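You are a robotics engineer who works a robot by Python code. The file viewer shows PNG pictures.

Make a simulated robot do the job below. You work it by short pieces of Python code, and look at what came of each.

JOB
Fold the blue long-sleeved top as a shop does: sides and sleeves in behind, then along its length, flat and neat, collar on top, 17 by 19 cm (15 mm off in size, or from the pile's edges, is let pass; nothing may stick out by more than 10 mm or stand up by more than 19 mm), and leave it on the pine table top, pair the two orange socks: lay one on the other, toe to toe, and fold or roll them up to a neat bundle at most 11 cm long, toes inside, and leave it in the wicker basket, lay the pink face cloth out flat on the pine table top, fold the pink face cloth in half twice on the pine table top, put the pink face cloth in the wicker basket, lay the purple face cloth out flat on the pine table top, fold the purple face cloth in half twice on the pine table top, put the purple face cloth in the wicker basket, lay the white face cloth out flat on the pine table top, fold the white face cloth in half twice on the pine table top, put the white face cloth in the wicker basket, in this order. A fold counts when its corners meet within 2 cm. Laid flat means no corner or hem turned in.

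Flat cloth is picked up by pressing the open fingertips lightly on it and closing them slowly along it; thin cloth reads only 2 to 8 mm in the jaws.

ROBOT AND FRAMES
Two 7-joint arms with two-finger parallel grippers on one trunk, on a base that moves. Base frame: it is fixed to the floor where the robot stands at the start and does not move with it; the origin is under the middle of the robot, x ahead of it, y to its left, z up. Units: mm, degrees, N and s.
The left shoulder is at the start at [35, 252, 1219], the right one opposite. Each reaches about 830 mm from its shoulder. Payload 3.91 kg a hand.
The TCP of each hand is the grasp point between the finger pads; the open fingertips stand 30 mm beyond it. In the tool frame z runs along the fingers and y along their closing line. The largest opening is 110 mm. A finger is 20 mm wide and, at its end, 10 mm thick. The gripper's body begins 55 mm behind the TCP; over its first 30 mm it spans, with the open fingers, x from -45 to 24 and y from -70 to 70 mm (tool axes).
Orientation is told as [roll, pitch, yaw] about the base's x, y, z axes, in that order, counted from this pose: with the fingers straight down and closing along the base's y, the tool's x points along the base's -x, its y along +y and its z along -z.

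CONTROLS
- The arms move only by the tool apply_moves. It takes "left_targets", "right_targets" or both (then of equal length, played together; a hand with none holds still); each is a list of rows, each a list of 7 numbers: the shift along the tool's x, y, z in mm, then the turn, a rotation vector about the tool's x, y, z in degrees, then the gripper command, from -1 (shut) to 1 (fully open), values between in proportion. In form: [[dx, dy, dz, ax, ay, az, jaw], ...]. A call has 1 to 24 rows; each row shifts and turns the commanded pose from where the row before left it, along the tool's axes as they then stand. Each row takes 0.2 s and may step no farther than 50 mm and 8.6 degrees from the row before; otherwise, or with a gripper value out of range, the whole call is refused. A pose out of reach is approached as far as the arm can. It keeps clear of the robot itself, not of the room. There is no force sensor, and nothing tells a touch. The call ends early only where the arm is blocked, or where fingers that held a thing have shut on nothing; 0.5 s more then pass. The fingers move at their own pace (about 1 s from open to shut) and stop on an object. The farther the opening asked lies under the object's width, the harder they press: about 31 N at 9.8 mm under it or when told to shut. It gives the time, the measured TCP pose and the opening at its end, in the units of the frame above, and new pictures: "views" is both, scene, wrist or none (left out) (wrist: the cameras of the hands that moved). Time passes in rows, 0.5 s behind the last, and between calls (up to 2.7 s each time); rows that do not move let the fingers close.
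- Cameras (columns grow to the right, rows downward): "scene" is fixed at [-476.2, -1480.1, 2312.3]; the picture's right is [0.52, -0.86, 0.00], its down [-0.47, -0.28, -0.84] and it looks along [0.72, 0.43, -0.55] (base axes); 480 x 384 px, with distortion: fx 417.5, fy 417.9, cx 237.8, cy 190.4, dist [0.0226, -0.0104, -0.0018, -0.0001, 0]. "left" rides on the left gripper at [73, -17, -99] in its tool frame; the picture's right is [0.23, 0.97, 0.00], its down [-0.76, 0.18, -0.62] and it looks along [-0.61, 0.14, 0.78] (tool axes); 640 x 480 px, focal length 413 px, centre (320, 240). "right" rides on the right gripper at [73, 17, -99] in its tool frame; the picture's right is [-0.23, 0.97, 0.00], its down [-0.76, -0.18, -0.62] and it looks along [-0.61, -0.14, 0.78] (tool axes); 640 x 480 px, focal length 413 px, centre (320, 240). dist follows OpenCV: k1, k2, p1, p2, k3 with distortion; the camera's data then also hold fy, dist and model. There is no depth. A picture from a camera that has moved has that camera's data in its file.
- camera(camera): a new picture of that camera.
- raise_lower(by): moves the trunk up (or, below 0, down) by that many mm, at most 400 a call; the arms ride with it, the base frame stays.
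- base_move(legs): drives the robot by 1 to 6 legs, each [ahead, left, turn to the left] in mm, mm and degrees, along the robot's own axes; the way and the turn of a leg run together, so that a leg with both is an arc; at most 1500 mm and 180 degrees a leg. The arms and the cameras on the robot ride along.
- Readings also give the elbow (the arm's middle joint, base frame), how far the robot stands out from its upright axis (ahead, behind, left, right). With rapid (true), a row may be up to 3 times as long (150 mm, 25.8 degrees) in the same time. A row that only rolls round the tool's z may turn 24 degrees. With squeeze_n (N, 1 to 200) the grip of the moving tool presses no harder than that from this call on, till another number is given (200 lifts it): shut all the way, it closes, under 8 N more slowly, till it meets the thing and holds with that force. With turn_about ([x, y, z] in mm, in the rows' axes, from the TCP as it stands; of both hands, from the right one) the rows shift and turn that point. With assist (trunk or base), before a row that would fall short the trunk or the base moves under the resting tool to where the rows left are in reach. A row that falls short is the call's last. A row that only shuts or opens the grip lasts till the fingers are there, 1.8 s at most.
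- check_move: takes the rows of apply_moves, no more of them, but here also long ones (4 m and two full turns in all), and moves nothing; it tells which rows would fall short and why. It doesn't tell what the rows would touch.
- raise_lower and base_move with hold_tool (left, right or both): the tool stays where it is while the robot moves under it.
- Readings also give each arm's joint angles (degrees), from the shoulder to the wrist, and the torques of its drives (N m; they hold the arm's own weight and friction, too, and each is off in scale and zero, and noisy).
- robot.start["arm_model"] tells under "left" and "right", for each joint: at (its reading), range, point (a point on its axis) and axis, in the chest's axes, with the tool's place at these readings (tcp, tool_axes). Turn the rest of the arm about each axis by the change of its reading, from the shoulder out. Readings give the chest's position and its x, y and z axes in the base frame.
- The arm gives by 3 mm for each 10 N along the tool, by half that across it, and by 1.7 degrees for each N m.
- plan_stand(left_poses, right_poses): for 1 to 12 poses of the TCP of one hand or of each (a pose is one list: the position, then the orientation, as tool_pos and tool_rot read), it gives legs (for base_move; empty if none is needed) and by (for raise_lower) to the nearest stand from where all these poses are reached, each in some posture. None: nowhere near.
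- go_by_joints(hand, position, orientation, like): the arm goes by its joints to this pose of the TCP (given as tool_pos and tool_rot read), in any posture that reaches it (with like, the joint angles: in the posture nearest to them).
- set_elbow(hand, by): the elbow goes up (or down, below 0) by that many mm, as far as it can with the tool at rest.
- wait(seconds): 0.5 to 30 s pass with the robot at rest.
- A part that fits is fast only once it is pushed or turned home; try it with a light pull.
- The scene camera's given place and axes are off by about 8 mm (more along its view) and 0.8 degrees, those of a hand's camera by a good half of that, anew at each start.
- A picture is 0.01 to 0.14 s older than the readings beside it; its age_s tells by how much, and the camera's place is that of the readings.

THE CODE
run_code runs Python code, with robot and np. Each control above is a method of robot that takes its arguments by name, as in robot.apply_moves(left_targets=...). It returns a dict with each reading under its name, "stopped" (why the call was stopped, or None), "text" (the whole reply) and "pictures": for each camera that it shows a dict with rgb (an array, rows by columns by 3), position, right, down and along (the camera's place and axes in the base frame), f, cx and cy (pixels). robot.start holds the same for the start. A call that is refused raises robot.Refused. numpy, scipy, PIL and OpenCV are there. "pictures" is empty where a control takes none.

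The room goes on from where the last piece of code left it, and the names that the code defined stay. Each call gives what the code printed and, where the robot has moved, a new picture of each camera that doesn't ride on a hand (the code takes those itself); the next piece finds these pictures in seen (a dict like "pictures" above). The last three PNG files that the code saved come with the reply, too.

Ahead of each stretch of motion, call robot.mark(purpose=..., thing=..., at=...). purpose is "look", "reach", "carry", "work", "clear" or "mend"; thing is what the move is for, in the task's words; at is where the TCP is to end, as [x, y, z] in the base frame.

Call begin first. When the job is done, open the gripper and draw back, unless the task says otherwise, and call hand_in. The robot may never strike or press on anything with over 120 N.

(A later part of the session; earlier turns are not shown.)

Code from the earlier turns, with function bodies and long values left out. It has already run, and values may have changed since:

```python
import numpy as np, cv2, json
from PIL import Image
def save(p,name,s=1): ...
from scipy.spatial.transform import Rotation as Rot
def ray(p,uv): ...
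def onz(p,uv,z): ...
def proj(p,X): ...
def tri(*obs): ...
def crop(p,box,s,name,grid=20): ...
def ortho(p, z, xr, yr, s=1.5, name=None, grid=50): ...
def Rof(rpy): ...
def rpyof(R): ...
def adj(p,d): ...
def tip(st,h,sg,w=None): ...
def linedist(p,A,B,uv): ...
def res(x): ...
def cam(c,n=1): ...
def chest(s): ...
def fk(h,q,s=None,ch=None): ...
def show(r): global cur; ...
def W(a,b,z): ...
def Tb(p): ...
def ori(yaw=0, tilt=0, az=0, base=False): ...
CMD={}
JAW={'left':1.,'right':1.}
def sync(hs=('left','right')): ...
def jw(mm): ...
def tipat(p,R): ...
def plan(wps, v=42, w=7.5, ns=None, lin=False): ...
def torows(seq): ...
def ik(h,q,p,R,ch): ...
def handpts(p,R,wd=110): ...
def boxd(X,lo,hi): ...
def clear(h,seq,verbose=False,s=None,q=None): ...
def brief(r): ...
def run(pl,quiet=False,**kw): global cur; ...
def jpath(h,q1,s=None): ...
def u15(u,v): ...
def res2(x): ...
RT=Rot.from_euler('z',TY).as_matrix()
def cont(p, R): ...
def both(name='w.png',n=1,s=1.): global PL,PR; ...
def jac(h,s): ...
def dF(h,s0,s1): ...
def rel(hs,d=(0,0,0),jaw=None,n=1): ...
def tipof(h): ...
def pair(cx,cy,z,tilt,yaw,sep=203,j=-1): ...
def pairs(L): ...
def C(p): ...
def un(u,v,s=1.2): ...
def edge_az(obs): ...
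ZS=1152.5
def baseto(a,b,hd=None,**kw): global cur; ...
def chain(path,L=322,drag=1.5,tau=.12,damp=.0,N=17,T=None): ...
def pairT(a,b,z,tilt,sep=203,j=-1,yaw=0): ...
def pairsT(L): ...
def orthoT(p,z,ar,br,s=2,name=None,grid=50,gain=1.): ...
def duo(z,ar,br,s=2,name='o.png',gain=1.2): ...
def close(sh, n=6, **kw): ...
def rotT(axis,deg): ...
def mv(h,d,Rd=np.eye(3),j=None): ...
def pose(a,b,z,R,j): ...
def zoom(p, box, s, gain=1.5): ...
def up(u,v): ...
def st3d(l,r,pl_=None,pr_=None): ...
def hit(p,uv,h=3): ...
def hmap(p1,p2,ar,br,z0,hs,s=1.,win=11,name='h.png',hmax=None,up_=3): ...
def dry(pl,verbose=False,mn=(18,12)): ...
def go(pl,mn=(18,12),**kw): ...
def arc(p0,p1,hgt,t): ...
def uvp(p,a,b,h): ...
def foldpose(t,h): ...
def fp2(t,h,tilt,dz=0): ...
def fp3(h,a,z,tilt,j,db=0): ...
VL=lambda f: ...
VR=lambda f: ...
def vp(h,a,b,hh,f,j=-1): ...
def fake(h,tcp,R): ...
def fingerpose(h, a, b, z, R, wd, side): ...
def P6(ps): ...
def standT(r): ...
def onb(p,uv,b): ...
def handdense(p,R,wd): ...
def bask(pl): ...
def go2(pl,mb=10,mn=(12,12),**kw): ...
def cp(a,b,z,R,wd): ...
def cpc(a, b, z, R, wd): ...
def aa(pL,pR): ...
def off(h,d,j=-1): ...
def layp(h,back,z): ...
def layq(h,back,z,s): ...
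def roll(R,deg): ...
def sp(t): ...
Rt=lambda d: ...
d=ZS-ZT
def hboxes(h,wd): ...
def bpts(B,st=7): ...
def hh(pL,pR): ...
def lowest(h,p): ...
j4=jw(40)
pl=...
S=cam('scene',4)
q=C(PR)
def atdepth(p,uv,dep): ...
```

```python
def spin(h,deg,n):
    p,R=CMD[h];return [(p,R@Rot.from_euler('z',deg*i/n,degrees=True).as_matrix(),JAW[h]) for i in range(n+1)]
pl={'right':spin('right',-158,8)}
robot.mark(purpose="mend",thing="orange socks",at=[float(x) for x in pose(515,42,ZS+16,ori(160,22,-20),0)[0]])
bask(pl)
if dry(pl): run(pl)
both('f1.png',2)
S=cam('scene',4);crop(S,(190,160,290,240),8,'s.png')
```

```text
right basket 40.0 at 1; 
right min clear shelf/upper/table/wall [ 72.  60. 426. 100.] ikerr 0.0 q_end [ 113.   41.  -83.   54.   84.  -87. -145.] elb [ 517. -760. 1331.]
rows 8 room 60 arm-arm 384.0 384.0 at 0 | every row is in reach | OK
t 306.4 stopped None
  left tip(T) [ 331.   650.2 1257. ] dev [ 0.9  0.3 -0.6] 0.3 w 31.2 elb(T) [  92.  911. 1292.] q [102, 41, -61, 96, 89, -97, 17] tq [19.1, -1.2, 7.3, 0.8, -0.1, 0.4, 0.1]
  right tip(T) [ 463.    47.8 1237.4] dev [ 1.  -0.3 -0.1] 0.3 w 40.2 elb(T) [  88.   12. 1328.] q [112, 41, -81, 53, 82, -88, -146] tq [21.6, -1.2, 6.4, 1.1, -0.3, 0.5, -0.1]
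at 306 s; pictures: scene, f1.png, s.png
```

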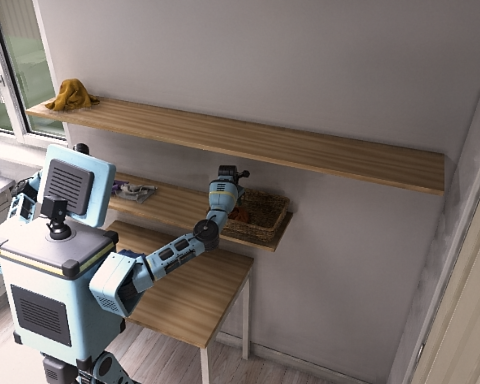

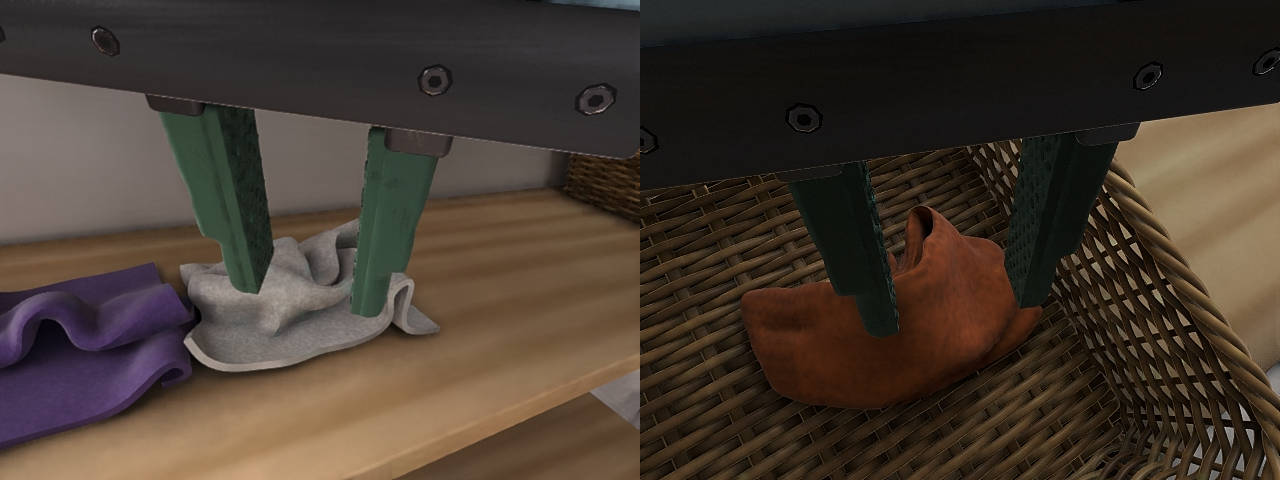

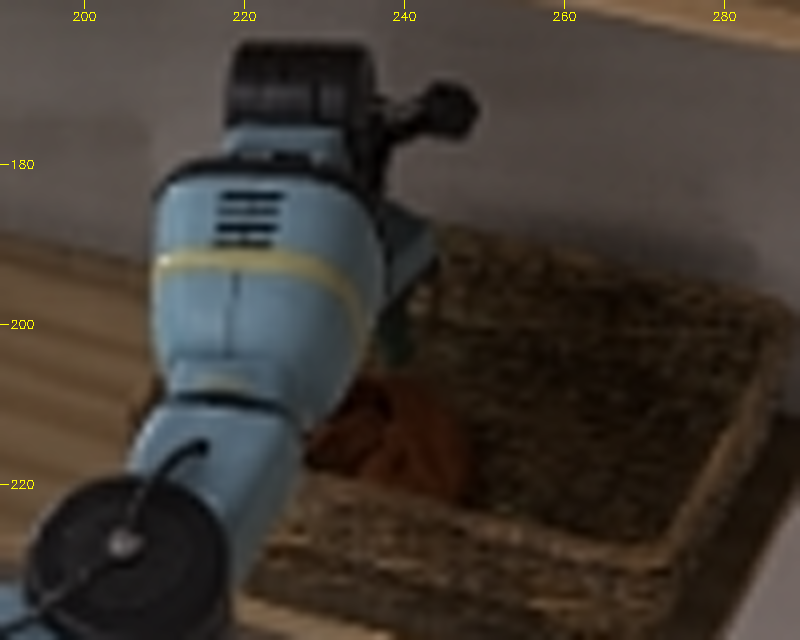

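```python
both('f1.png',8)
Image.fromarray(zoom(PR,(80,170,440,430),4,2.6)).save('z.png')
orthoT(PR,ZS+20,(340,560),(-80,150),4,'o.png',gain=2.6)
S=cam('scene',12);S['rgb']=np.clip(S['rgb']*2.0,0,255).astype(np.uint8);crop(S,(215,190,265,230),18,'s.png')
print(Tb(np.array(C(PR)['position']))-[0,0,ZS])
```

```text
[470.42   7.47 227.86]
at 306 s; pictures: z.png, o.png, s.png
```

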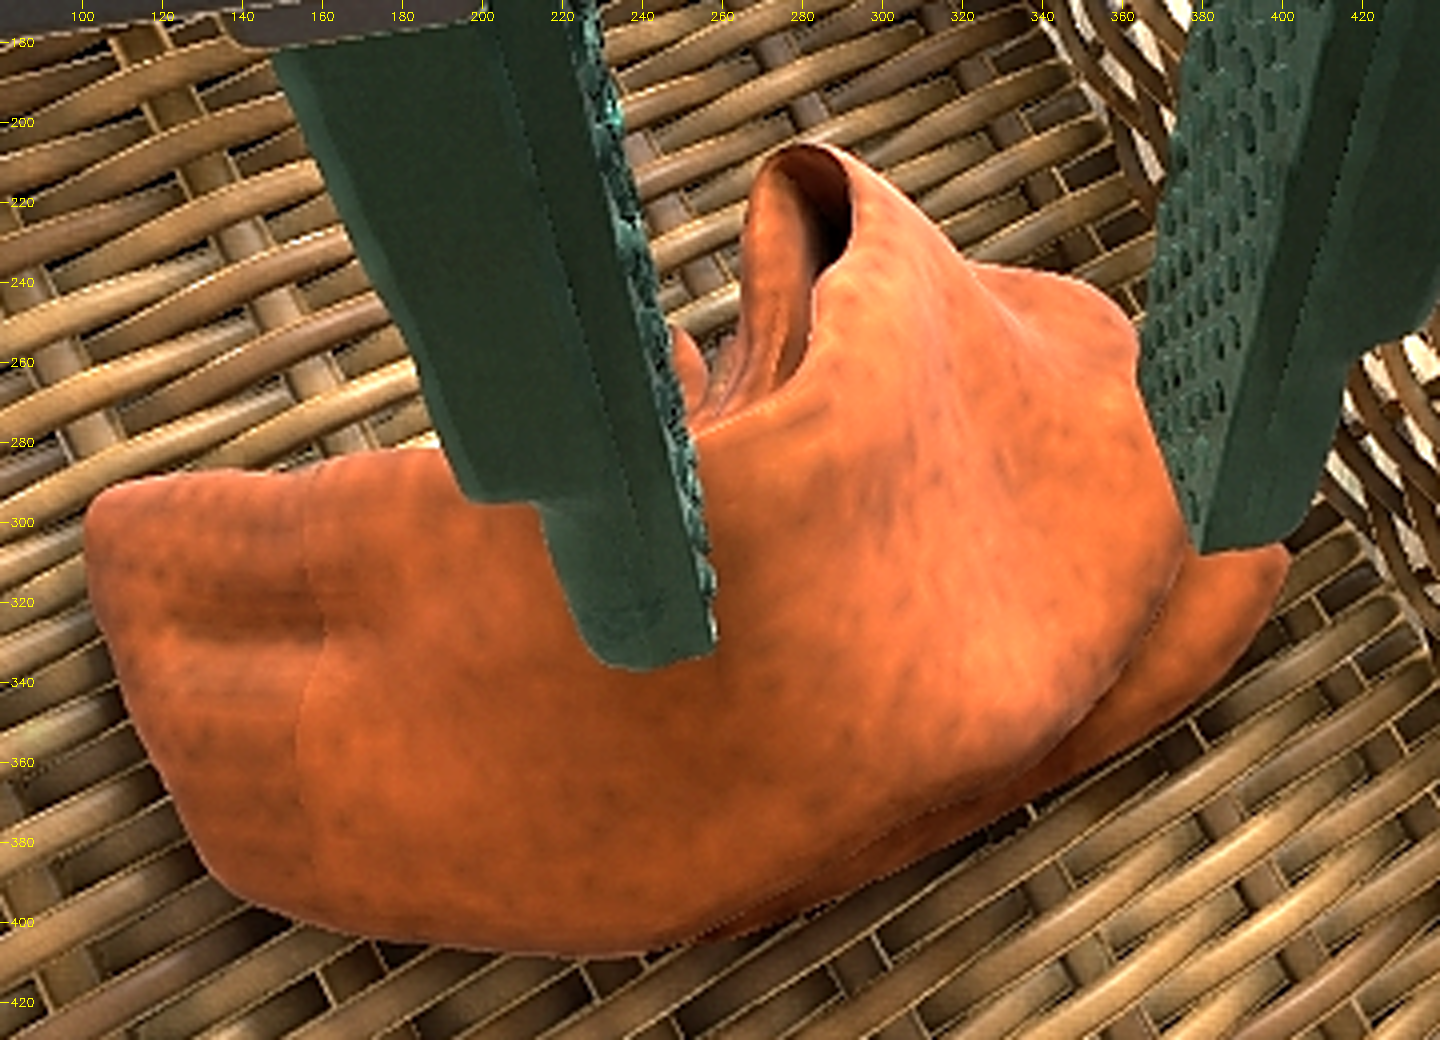

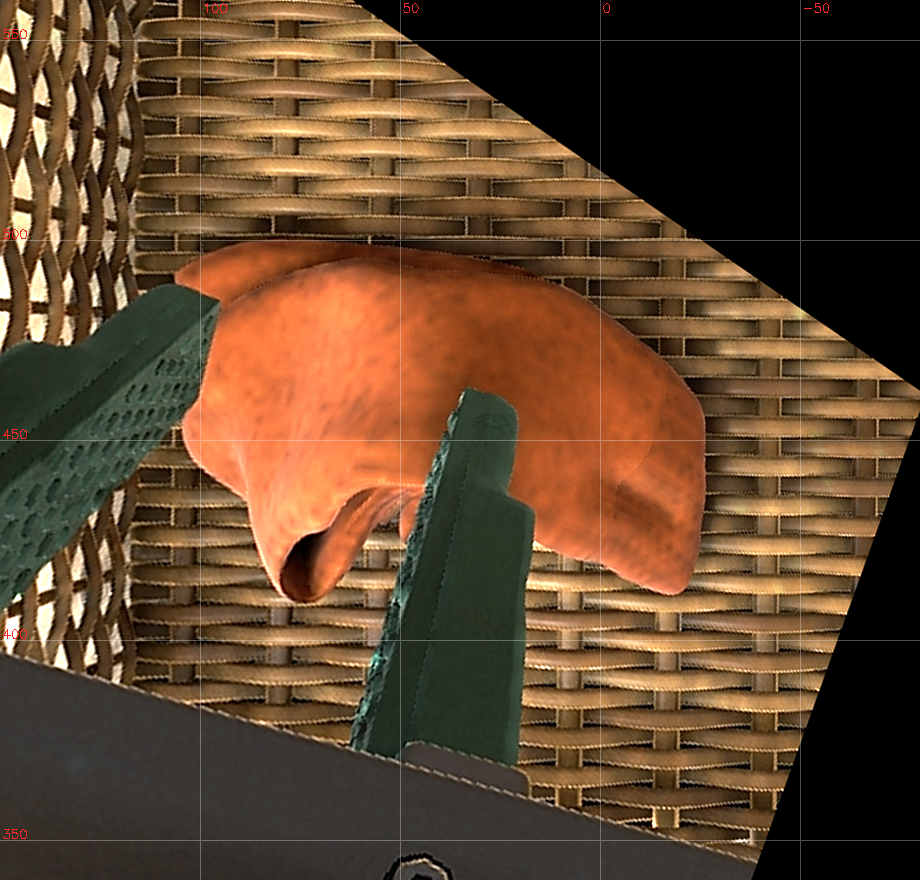

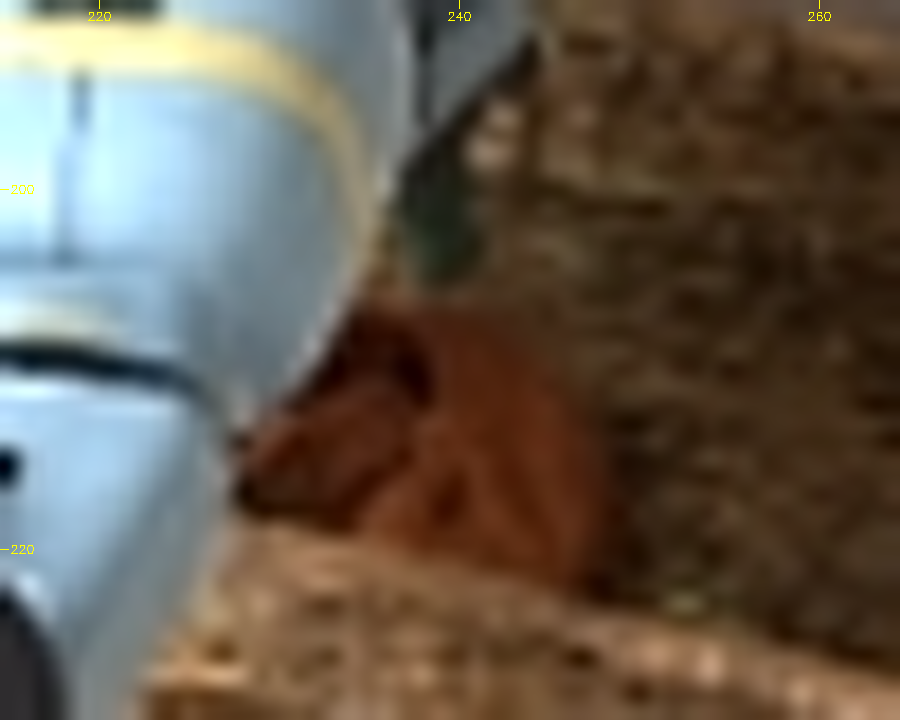

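```python
V0=PR
robot.mark(purpose="mend",thing="orange socks",at=[float(x) for x in pose(420,30,ZS+115,ori(0,14,0),0)[0]])
pl=plan({'right':[pose(455,20,ZS+100,Rt(18)@ori(85),jw(105))]},w=8.4);go2(pl)
V1=cam('right',6);V1['cam']='right'
pl=plan({'right':[pose(395,40,ZS+112,ori(0,14,0),jw(105))]},w=8.4);go2(pl)
V2=cam('right',6);V2['cam']='right'
Image.fromarray(zoom(V1,(120,140,560,480),3,2.2)).save('z1.png');Image.fromarray(zoom(V2,(120,140,560,480),3,2.0)).save('z2.png')
```

```text
right basket 40.0 at 0; 
right min clear shelf/upper/table/wall [ 76.  36. 427.  88.] ikerr 0.3 q_end [114.  35. -80.  37.  82. -95. -84.] elb [ 528. -727. 1347.]
rows 9 room 36 arm-arm 384.0 384.0 at 0 | every row is in reach | OK
t 308.5 stopped None
  left tip(T) [ 331.4  650.4 1256.7] dev [ 1.3  0.5 -0.9] 0.3 w 31.2 elb(T) [  92.  911. 1292.] q [102, 41, -61, 96, 89, -97, 17] tq [19.3, -1.1, 7.4, 0.7, -0.1, 0.4, 0.1]
  right tip(T) [ 456.5   18.7 1252.4] dev [ 1.5 -1.3 -0.1] 0.2 w 105.3 elb(T) [ 103.   42. 1345.] q [114, 35, -79, 36, 81, -95, -84] tq [22.7, -1.2, 4.6, 2.0, -0.2, 0.4, -0.1]
right basket 28.0 at 11; 
right min clear shelf/upper/table/wall [ 80.  20. 426.  88.] ikerr 0.0 q_end [ 114.   45.  -76.   60.   83. -104.   14.] elb [ 504. -778. 1336.]
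rows 11 room 20 arm-arm 384.0 384.0 at 0 | every row is in reach | OK
t 311.2 stopped None
  left tip(T) [ 331.4  650.5 1256.7] dev [ 1.3  0.6 -0.9] 0.3 w 31.2 elb(T) [  92.  911. 1292.] q [102, 41, -61, 96, 89, -97, 17] tq [19.1, -1.1, 7.4, 0.8, -0.1, 0.4, 0.1]
  right tip(T) [ 396.    38.6 1264.2] dev [ 0.9 -1.5 -0.3] 0.1 w 105.3 elb(T) [  70.   -5. 1339.] q [114, 45, -78, 59, 84, -103, 14] tq [19.8, -1.6, 7.0, 1.0, 0.0, 0.3, 0.0]
at 311 s; pictures: scene, z1.png, z2.png
```

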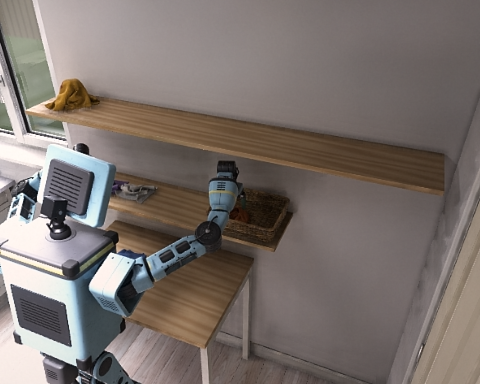

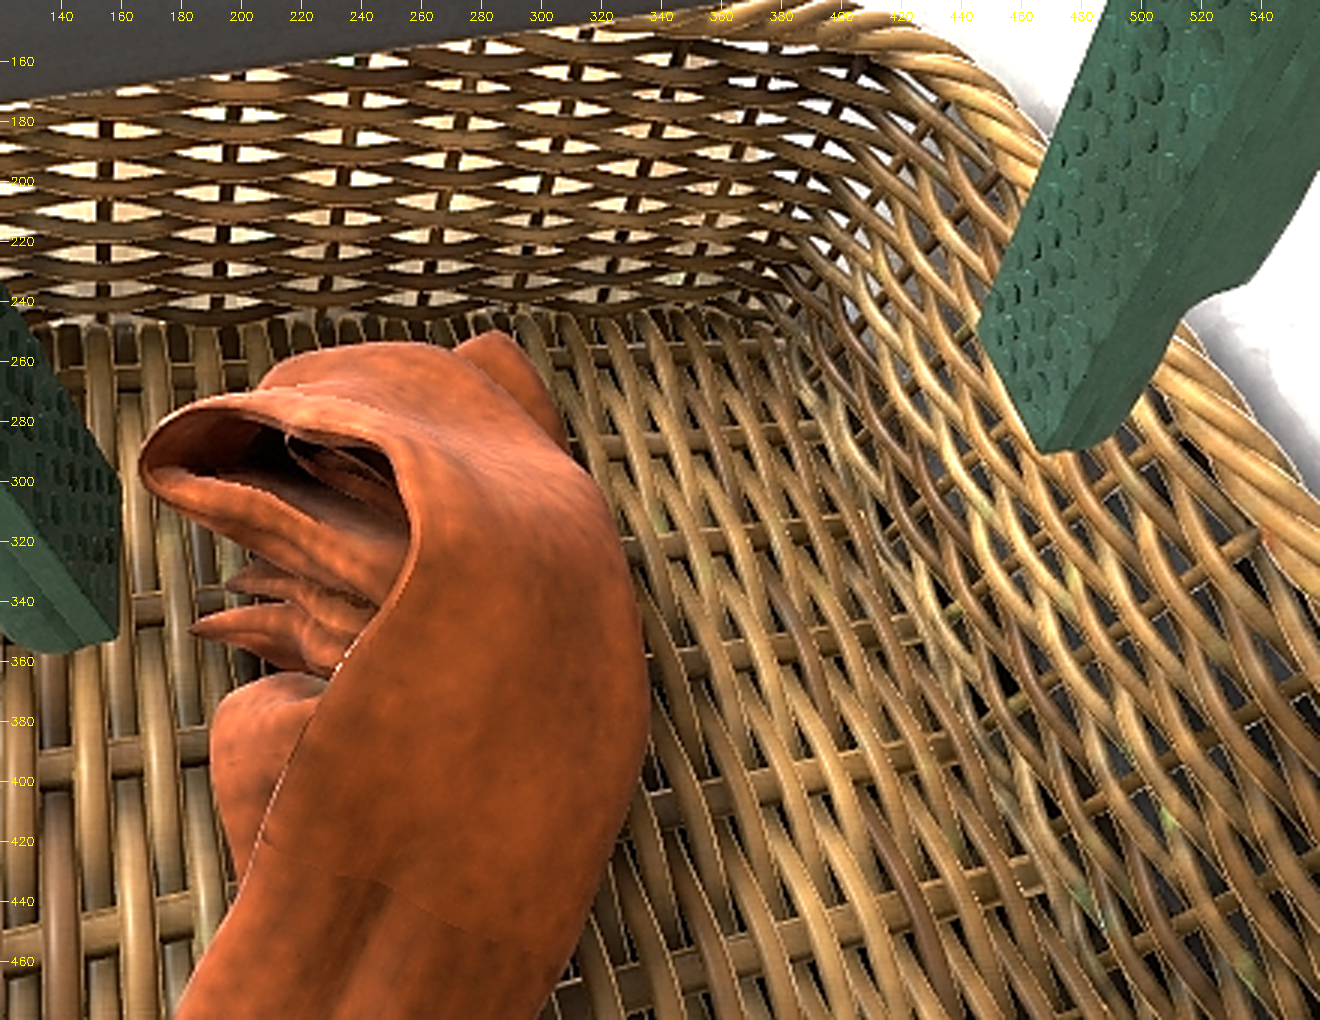

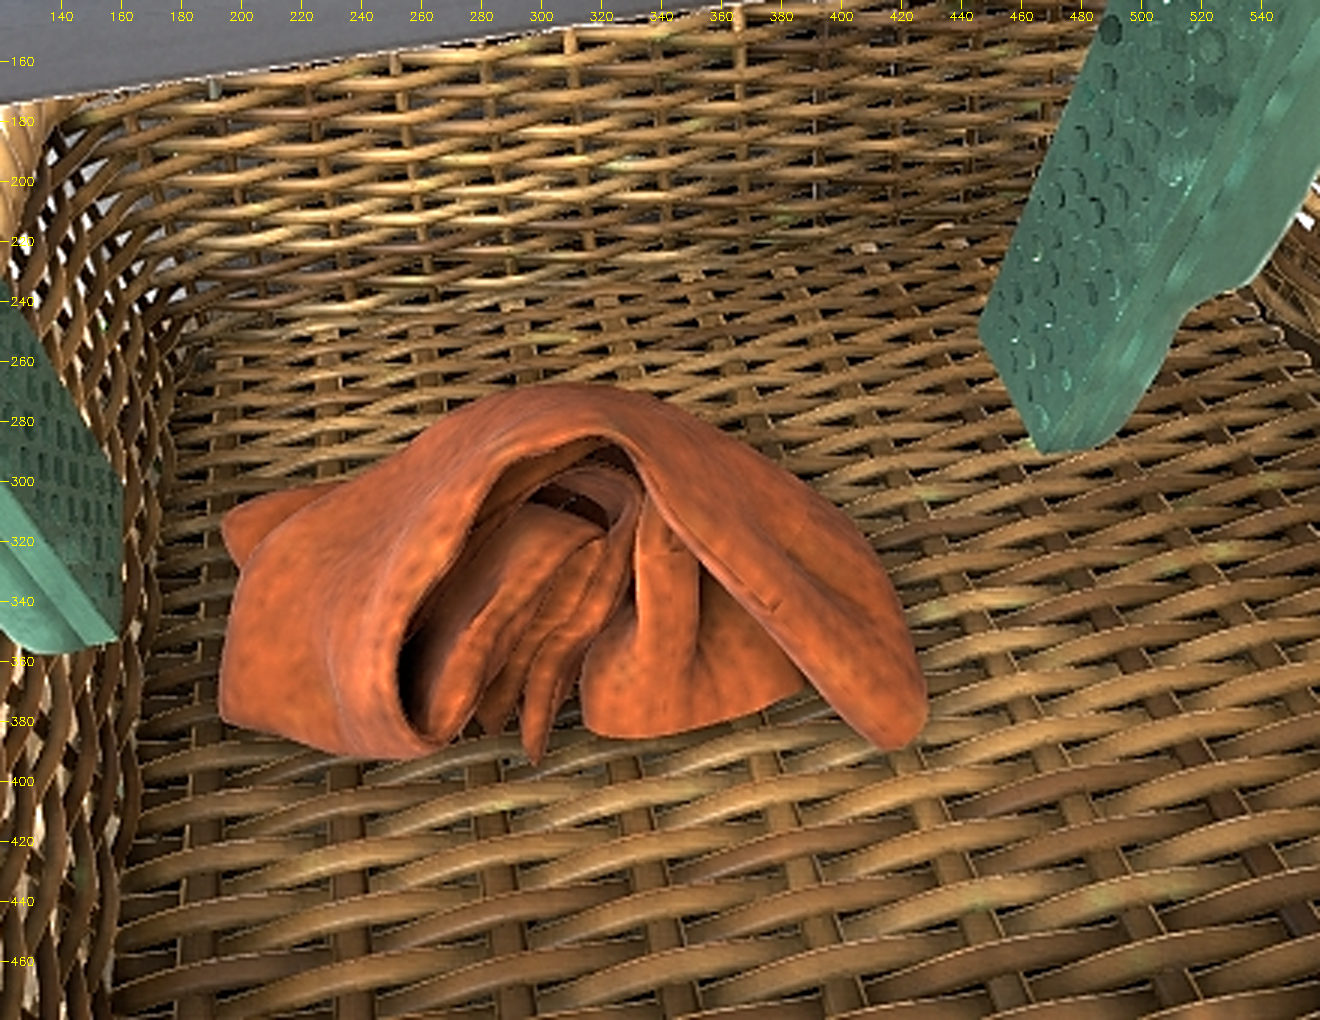

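```python
def tr(*obs):
    X,e=tri(*[(C(p),up(*uv)) for p,uv in obs]);return (Tb(X)-[0,0,ZS]).round(),e
for n_,o in {'F2 toe':((V1,(184,350)),(V2,(298,395))),'F1 toe':((V1,(196,336)),(V2,(283,383))),'heel loop':((V0,(278,206)),(V1,(166,295)),(V2,(258,388))),
  'heel corner':((V0,(358,246)),(V1,(209,266)),(V2,(194,378))),'inner heel':((V0,(401,306)),(V1,(286,250)),(V2,(194,313))),
  'L1 cuff front':((V0,(103,293)),(V2,(418,388))),'L1 cuff back':((V0,(135,390)),(V2,(425,352))),'apex edge':((V0,(278,270)),(V1,(256,315)),(V2,(322,284))),
  'L2 cuff':((V0,(248,252)),(V1,(192,380)),(V2,(318,380))),'rib':((V0,(160,330)),(V1,(235,432)),(V2,(382,338)))}.items(): print(n_,*tr(*o))
Image.fromarray(np.hstack([orthoT(p,ZS+30,(380,530),(-50,130),3.3,gain=g) for p,g in((V0,2.6),(V1,2.2),(V2,2))])).save('o.png')
H,Q=hmap(V0,V1,(380,530),(-50,130),ZS,list(np.arange(0,90,1.)),up_=5)
```

```text
F2 toe [422.  49.  12.] [0.4, 0.4]
F1 toe [429.  56.  15.] [0.4, 0.4]
heel loop [415.  69.  37.] [1.2, 0.9, 0.6]
heel corner [447. 107.   9.] [2.5, 3.9, 1.9]
inner heel [490. 105.  22.] [0.6, 0.5, 0.3]
L1 cuff front [410. -18.  12.] [2.5, 2.5]
L1 cuff back [454. -36. -20.] [5.0, 5.0]
apex edge [446.  35.  70.] [10.4, 3.2, 7.5]
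L2 cuff [425.  40.  15.] [9.7, 7.2, 3.2]
rib [438.  -3.  27.] [3.0, 3.4, 1.6]
at 311 s; pictures: o.png, h.png
```

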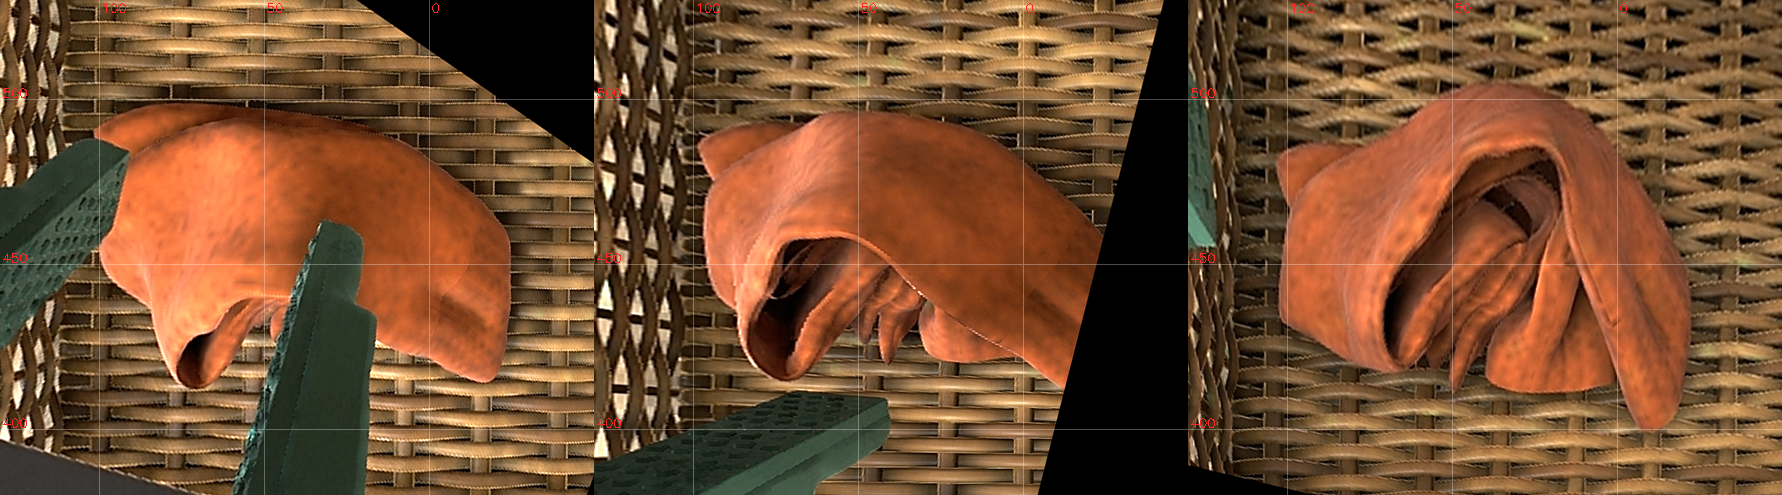

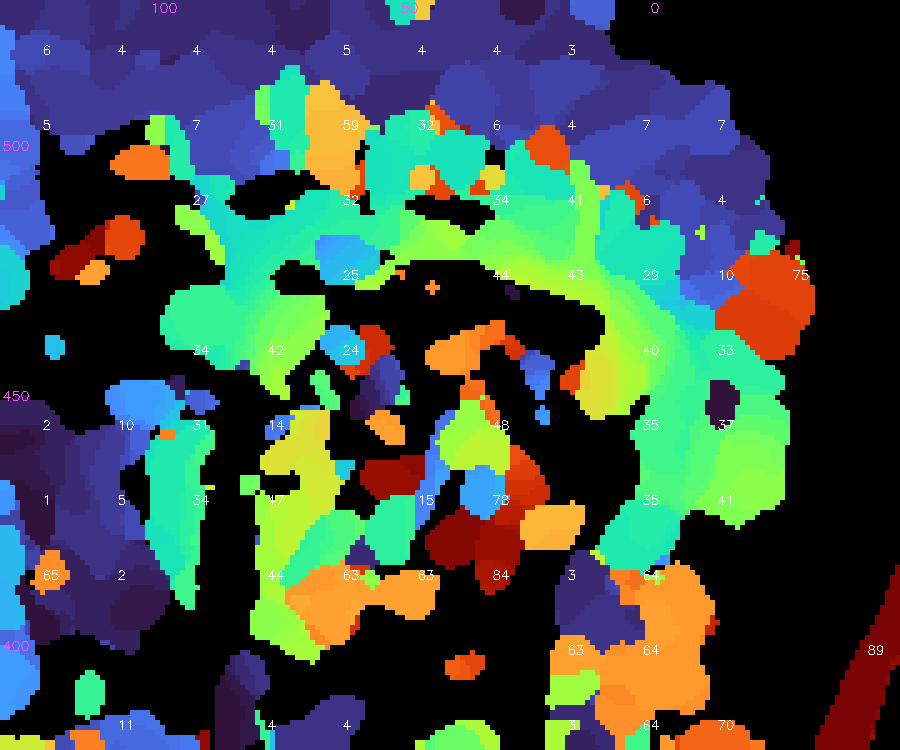

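```python
def rimclear(h,p):
    X=Tb(bpts(hboxes(h,max(0,(p[2]+1)*55)),6)@p[1].T+p[0])-[0,0,ZS]
    # flared walls: inner faces at floor and at rim
    f=np.clip(X[:,2]/85,0,1);a0=352-8*f;a1=566+8*f;b0=-158-8*f;b1=116+8*f
    ins=np.minimum.reduce([X[:,0]-a0,a1-X[:,0],X[:,1]-b0,b1-X[:,1]])
    out=np.maximum.reduce([326-X[:,0],X[:,0]-592,-184-X[:,1],X[:,1]-140])
    dxy=np.where(ins>0,ins,np.where(out>0,out,np.maximum(ins,out)));dz=X[:,2]-88
    dd=np.where(dz>0,np.hypot(np.maximum(dxy,0),dz),dxy);i=dd.argmin();return round(dd[i]),X[i].round().tolist()
for tl,ro in((10,0),(15,0),(15,5),(10,6)):
    Rk=roll(ori(49,tl,49),ro)
    print(tl,ro,rimclear('right',cpc(444,77,ZS+13,Rk,54)),rimclear('right',cpc(452,70,ZS+10,Rk,9)))
```

```text
10 0 (8, [412.0, 112.0, 41.0]) (12, [402.0, 120.0, 99.0])
15 0 (8, [422.0, 109.0, 18.0]) (11, [343.0, 4.0, 99.0])
15 5 (7, [410.0, 112.0, 41.0]) (8, [393.0, 120.0, 95.0])
10 6 (6, [411.0, 114.0, 40.0]) (4, [393.0, 122.0, 91.0])
at 311 s; pictures: none, as the robot has not moved
```

```python
Rk=ori(49,13,49)
pl=plan({'right':[cpc(430,60,ZS+90,ori(30,13,30),70),cpc(442,74,ZS+62,Rk,54)]},v=[30,20])
print([rimclear('right',p)[0] for p in pl['right']])
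robot.mark(purpose="mend",thing="orange socks",at=[float(x) for x in cpc(442,74,ZS+13,Rk,54)[0]])
go(pl,mn=(12,12))
V3=cam('right',6);V3['cam']='right'
im=np.clip(V3['rgb']*2.2,0,255).astype(np.uint8).copy()
pp=cpc(442,74,ZS+25,Rk,54)
for s in(-1,1):
    X=np.array([[x,s*y,30] for x,y in((-10,27),(10,27),(10,37),(-10,37))])@pp[1].T+pp[0]
    cv2.polylines(im,[proj(C(V3),X).round().astype(np.int32)],True,(0,255,0),1)
Image.fromarray(cv2.resize(im[::-1,::-1][140:480,100:540],None,fx=3,fy=3)).save('z1.png')
Image.fromarray(np.hstack([orthoT(p,ZS+30,(380,530),(-50,130),3.3,gain=g) for p,g in((V1,2.2),(V3,2.2))])).save('o.png')
```

```text
[30, 29, 28, 24, 21, 19, 18, 16]
right min clear shelf/upper/table/wall [ 61.  20. 427.  92.] ikerr 0.0 q_end [ 111.   30.  -77.   31.   89. -101.  -46.] elb [ 541. -701. 1333.]
rows 7 room 22 arm-arm 384.0 384.0 at 0 | every row is in reach | OK
t 313.0 stopped None
  left tip(T) [ 331.4  650.4 1256.8] dev [ 1.3  0.5 -0.8] 0.3 w 31.2 elb(T) [  92.  911. 1292.] q [102, 41, -61, 96, 89, -97, 17] tq [19.2, -0.8, 7.3, 0.7, -0.1, 0.4, 0.0]
  right tip(T) [ 442.8   72.8 1216.5] dev [ 0.9 -1.3 -0.2] 0.4 w 53.7 elb(T) [ 120.   69. 1332.] q [110, 30, -75, 29, 87, -102, -48] tq [22.8, -0.3, 4.0, 2.6, 0.0, 0.2, 0.0]
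at 313 s; pictures: scene, z1.png, o.png
```

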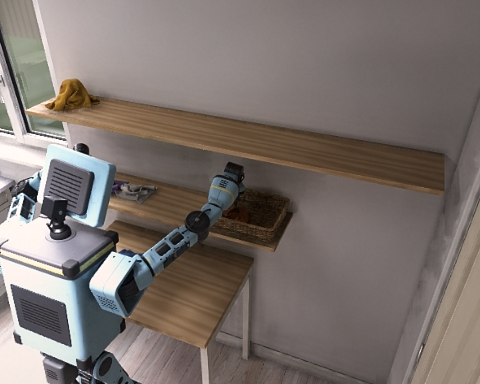

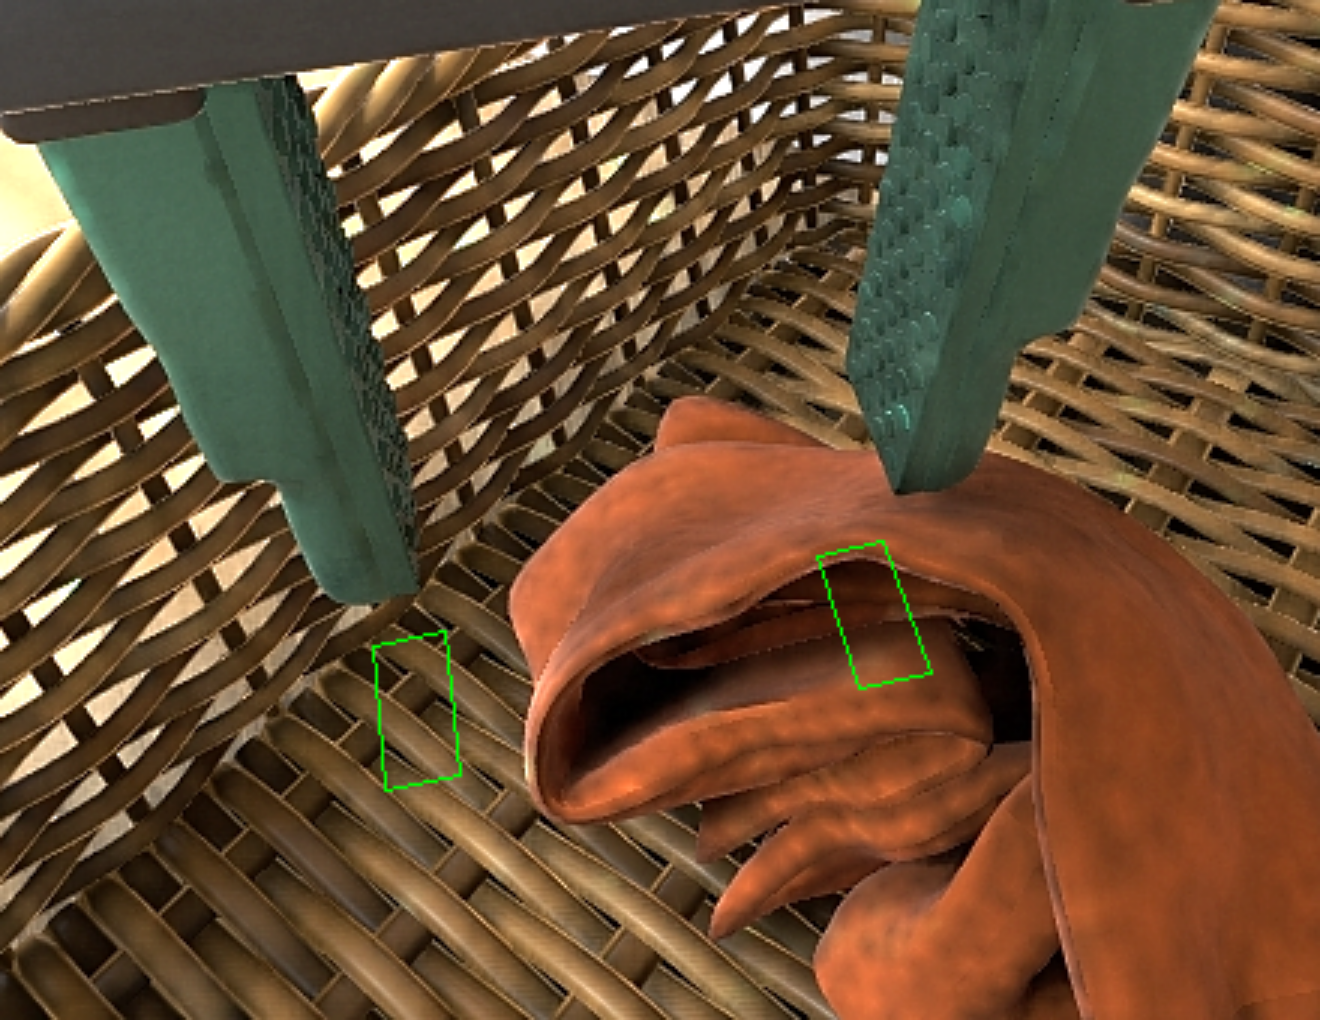

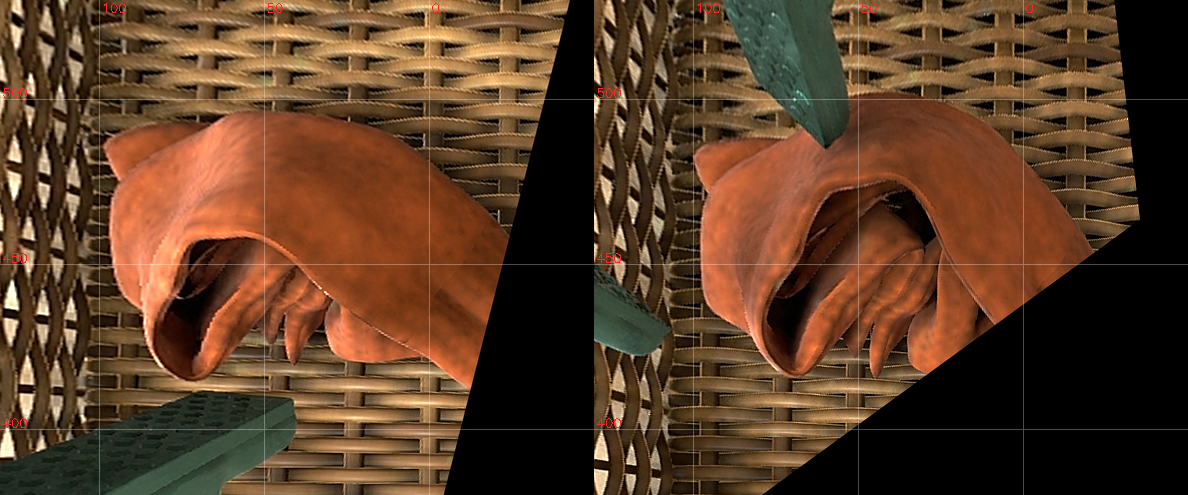

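```python
Rk=ori(47,14,47)
pl=plan({'right':[cpc(445,81,ZS+42,Rk,48),cpc(445,82,ZS+11,Rk,48)]},v=[14,11])
print([rimclear('right',p) for p in pl['right']][-1])
go(pl,mn=(12,12))
V4=cam('right',4);V4['cam']='right'
Image.fromarray(zoom(V4,(100,140,540,480),3,2.2)).save('z1.png')
```

```text
(5, [426.0, 113.0, 16.0])
right min clear shelf/upper/table/wall [ 10.  67. 419.  91.] ikerr 0.2 q_end [103.  35. -73.  43.  87. -96. -39.] elb [ 538. -728. 1295.]
rows 5 room 79 arm-arm 384.0 384.0 at 0 | every row is in reach | OK
t 314.5 stopped None
  left tip(T) [ 330.5  650.7 1256.3] dev [ 0.5  0.8 -1.3] 0.4 w 31.2 elb(T) [  92.  911. 1292.] q [102, 41, -61, 96, 89, -97, 17] tq [18.8, -1.6, 7.3, 0.5, -0.2, 0.4, 0.1]
  right tip(T) [ 446.1   80.7 1171.5] dev [ 0.9 -1.2  5.7] 0.7 w 48.0 elb(T) [ 111.   41. 1304.] q [105, 35, -77, 42, 90, -95, -40] tq [15.5, -0.2, 2.9, 1.7, 0.4, -0.4, 0.1]
at 314 s; pictures: scene, z1.png
```

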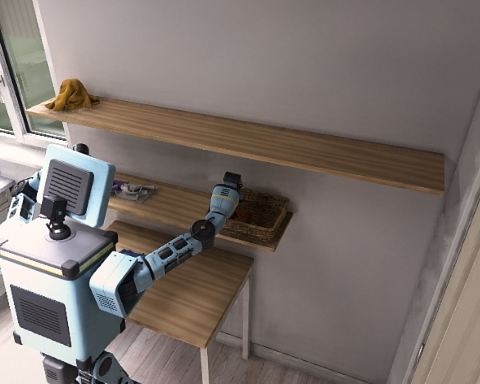

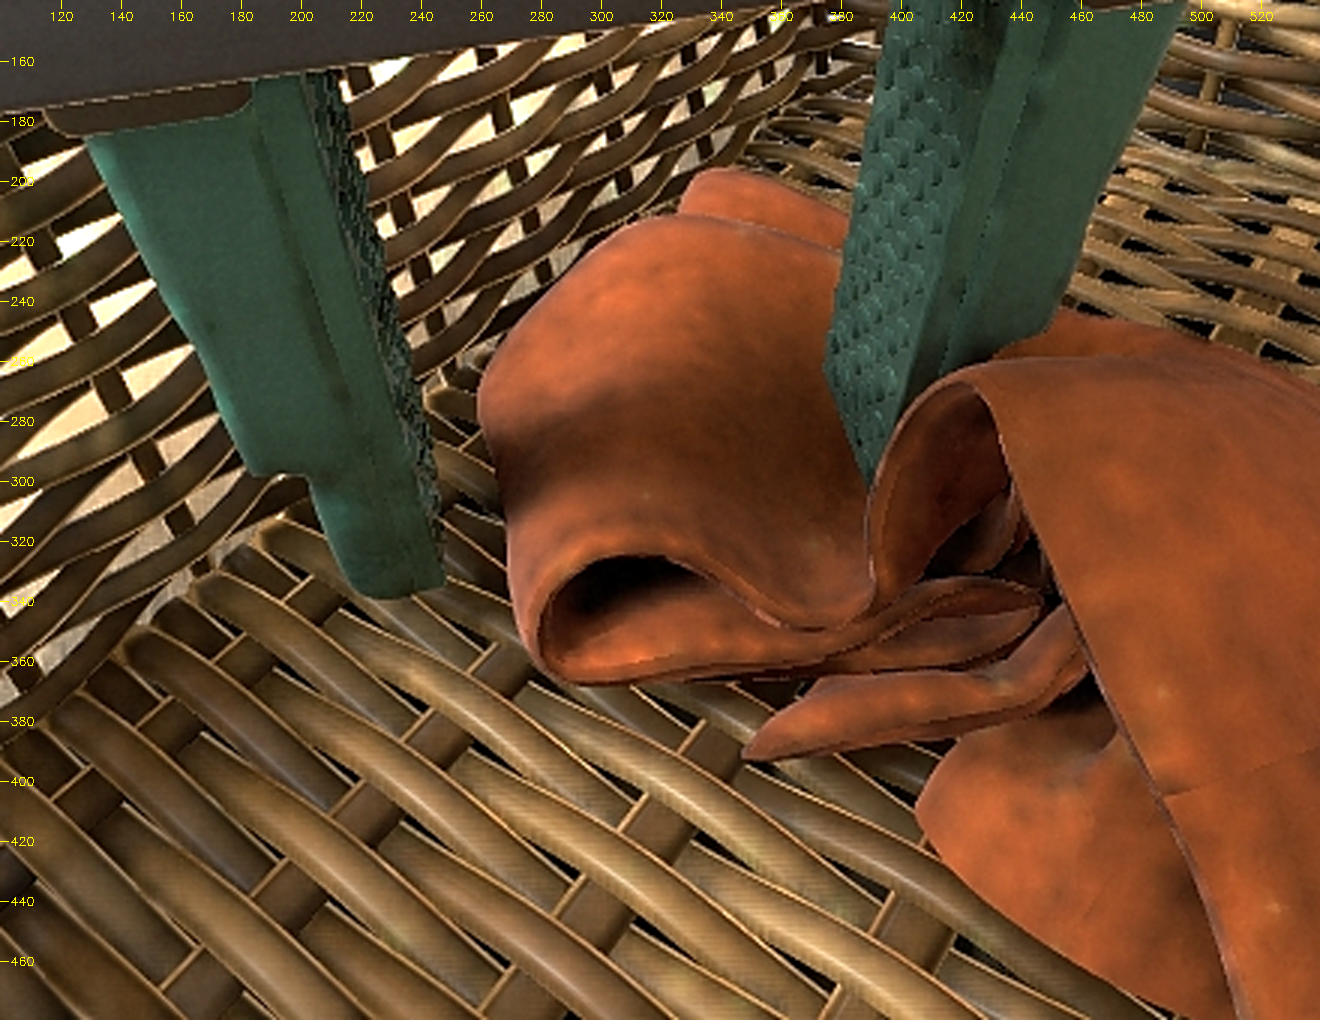

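```python
yk=(Rk[:,1]@RT);Rk2=roll(Rk,6)
t0=Tb(tipof('right'))
w1=pose(*(t0+[0,0,2]-yk*7),Rk2,jw(30));w2=pose(*(t0+[0,0,3.5]-yk*17),Rk2,-1)
pl=plan({'right':[w1,w2,w2]},ns=[2,4,1],lin=True)
print([rimclear('right',p)[0] for p in pl['right']])
run(pl)
V5=cam('right',4);V5['cam']='right'
Image.fromarray(zoom(V5,(160,140,600,480),3,2.2)).save('z1.png')
```

```text
[5, 7, 4, 6, 6, 7, 8, 8]
t 316.0 stopped None
  left tip(T) [ 330.6  650.8 1256.9] dev [ 0.5  0.9 -0.7] 0.3 w 31.2 elb(T) [  92.  911. 1292.] q [102, 41, -61, 96, 89, -97, 17] tq [19.2, -1.2, 7.3, 0.8, -0.1, 0.3, 0.1]
  right tip(T) [ 457.8   70.5 1172.3] dev [ 0.3 -0.2  2.9] 0.6 w 5.4 elb(T) [ 108.   34. 1302.] q [105, 36, -78, 45, 87, -91, -38] tq [19.8, -0.1, 4.2, 1.5, -0.4, 0.1, -0.0]
at 316 s; pictures: scene, z1.png
```

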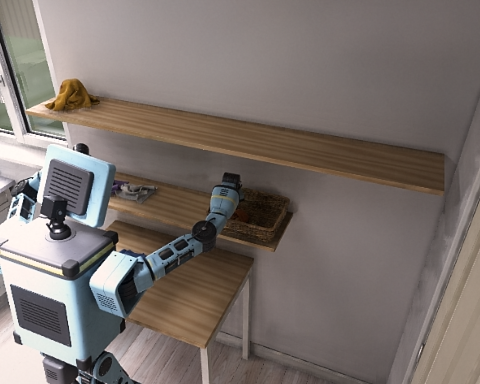

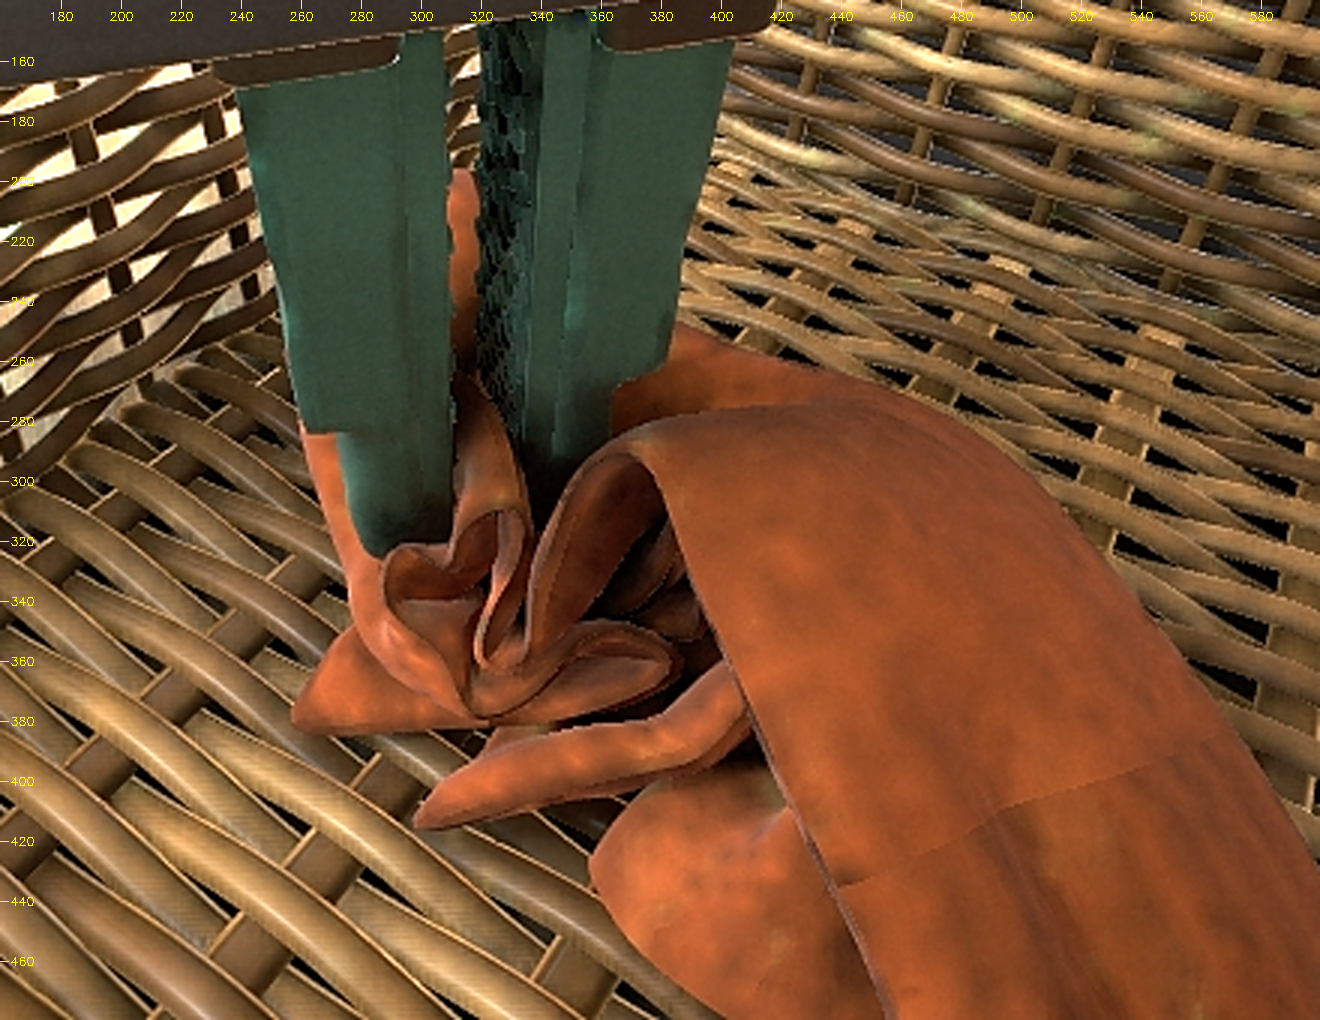

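```python
pl=plan({'right':[pose(459,66,ZS+48,ori(42,15,40),-1),pose(458,55,ZS+85,ori(25,19,25),-1)]},v=[16,18])
go(pl,mn=(12,12))
V6=cam('right',4);V6['cam']='right'
Image.fromarray(zoom(V6,(140,140,580,480),3,2.2)).save('z1.png')
S=cam('scene',8);S['rgb']=np.clip(S['rgb']*2.0,0,255).astype(np.uint8);crop(S,(215,185,265,230),16,'s.png')
```

```text
right min clear shelf/upper/table/wall [ 13.  52. 422.  82.] ikerr 0.1 q_end [112.  35. -77.  37.  87. -94. -21.] elb [ 531. -724. 1335.]
rows 5 room 52 arm-arm 384.0 384.0 at 0 | every row is in reach | OK
t 317.5 stopped None
  left tip(T) [ 331.1  650.3 1257. ] dev [ 1.   0.4 -0.6] 0.3 w 31.2 elb(T) [  92.  911. 1292.] q [102, 41, -61, 96, 89, -97, 17] tq [19.0, -0.9, 7.4, 0.7, -0.2, 0.3, 0.1]
  right tip(T) [ 458.5   53.7 1237.6] dev [ 0.5 -1.5  0. ] 0.3 w 5.4 elb(T) [ 107.   44. 1333.] q [111, 34, -75, 37, 86, -95, -22] tq [22.6, -1.9, 4.9, 1.3, -0.0, 0.4, -0.0]
at 318 s; pictures: scene, z1.png, s.png
```

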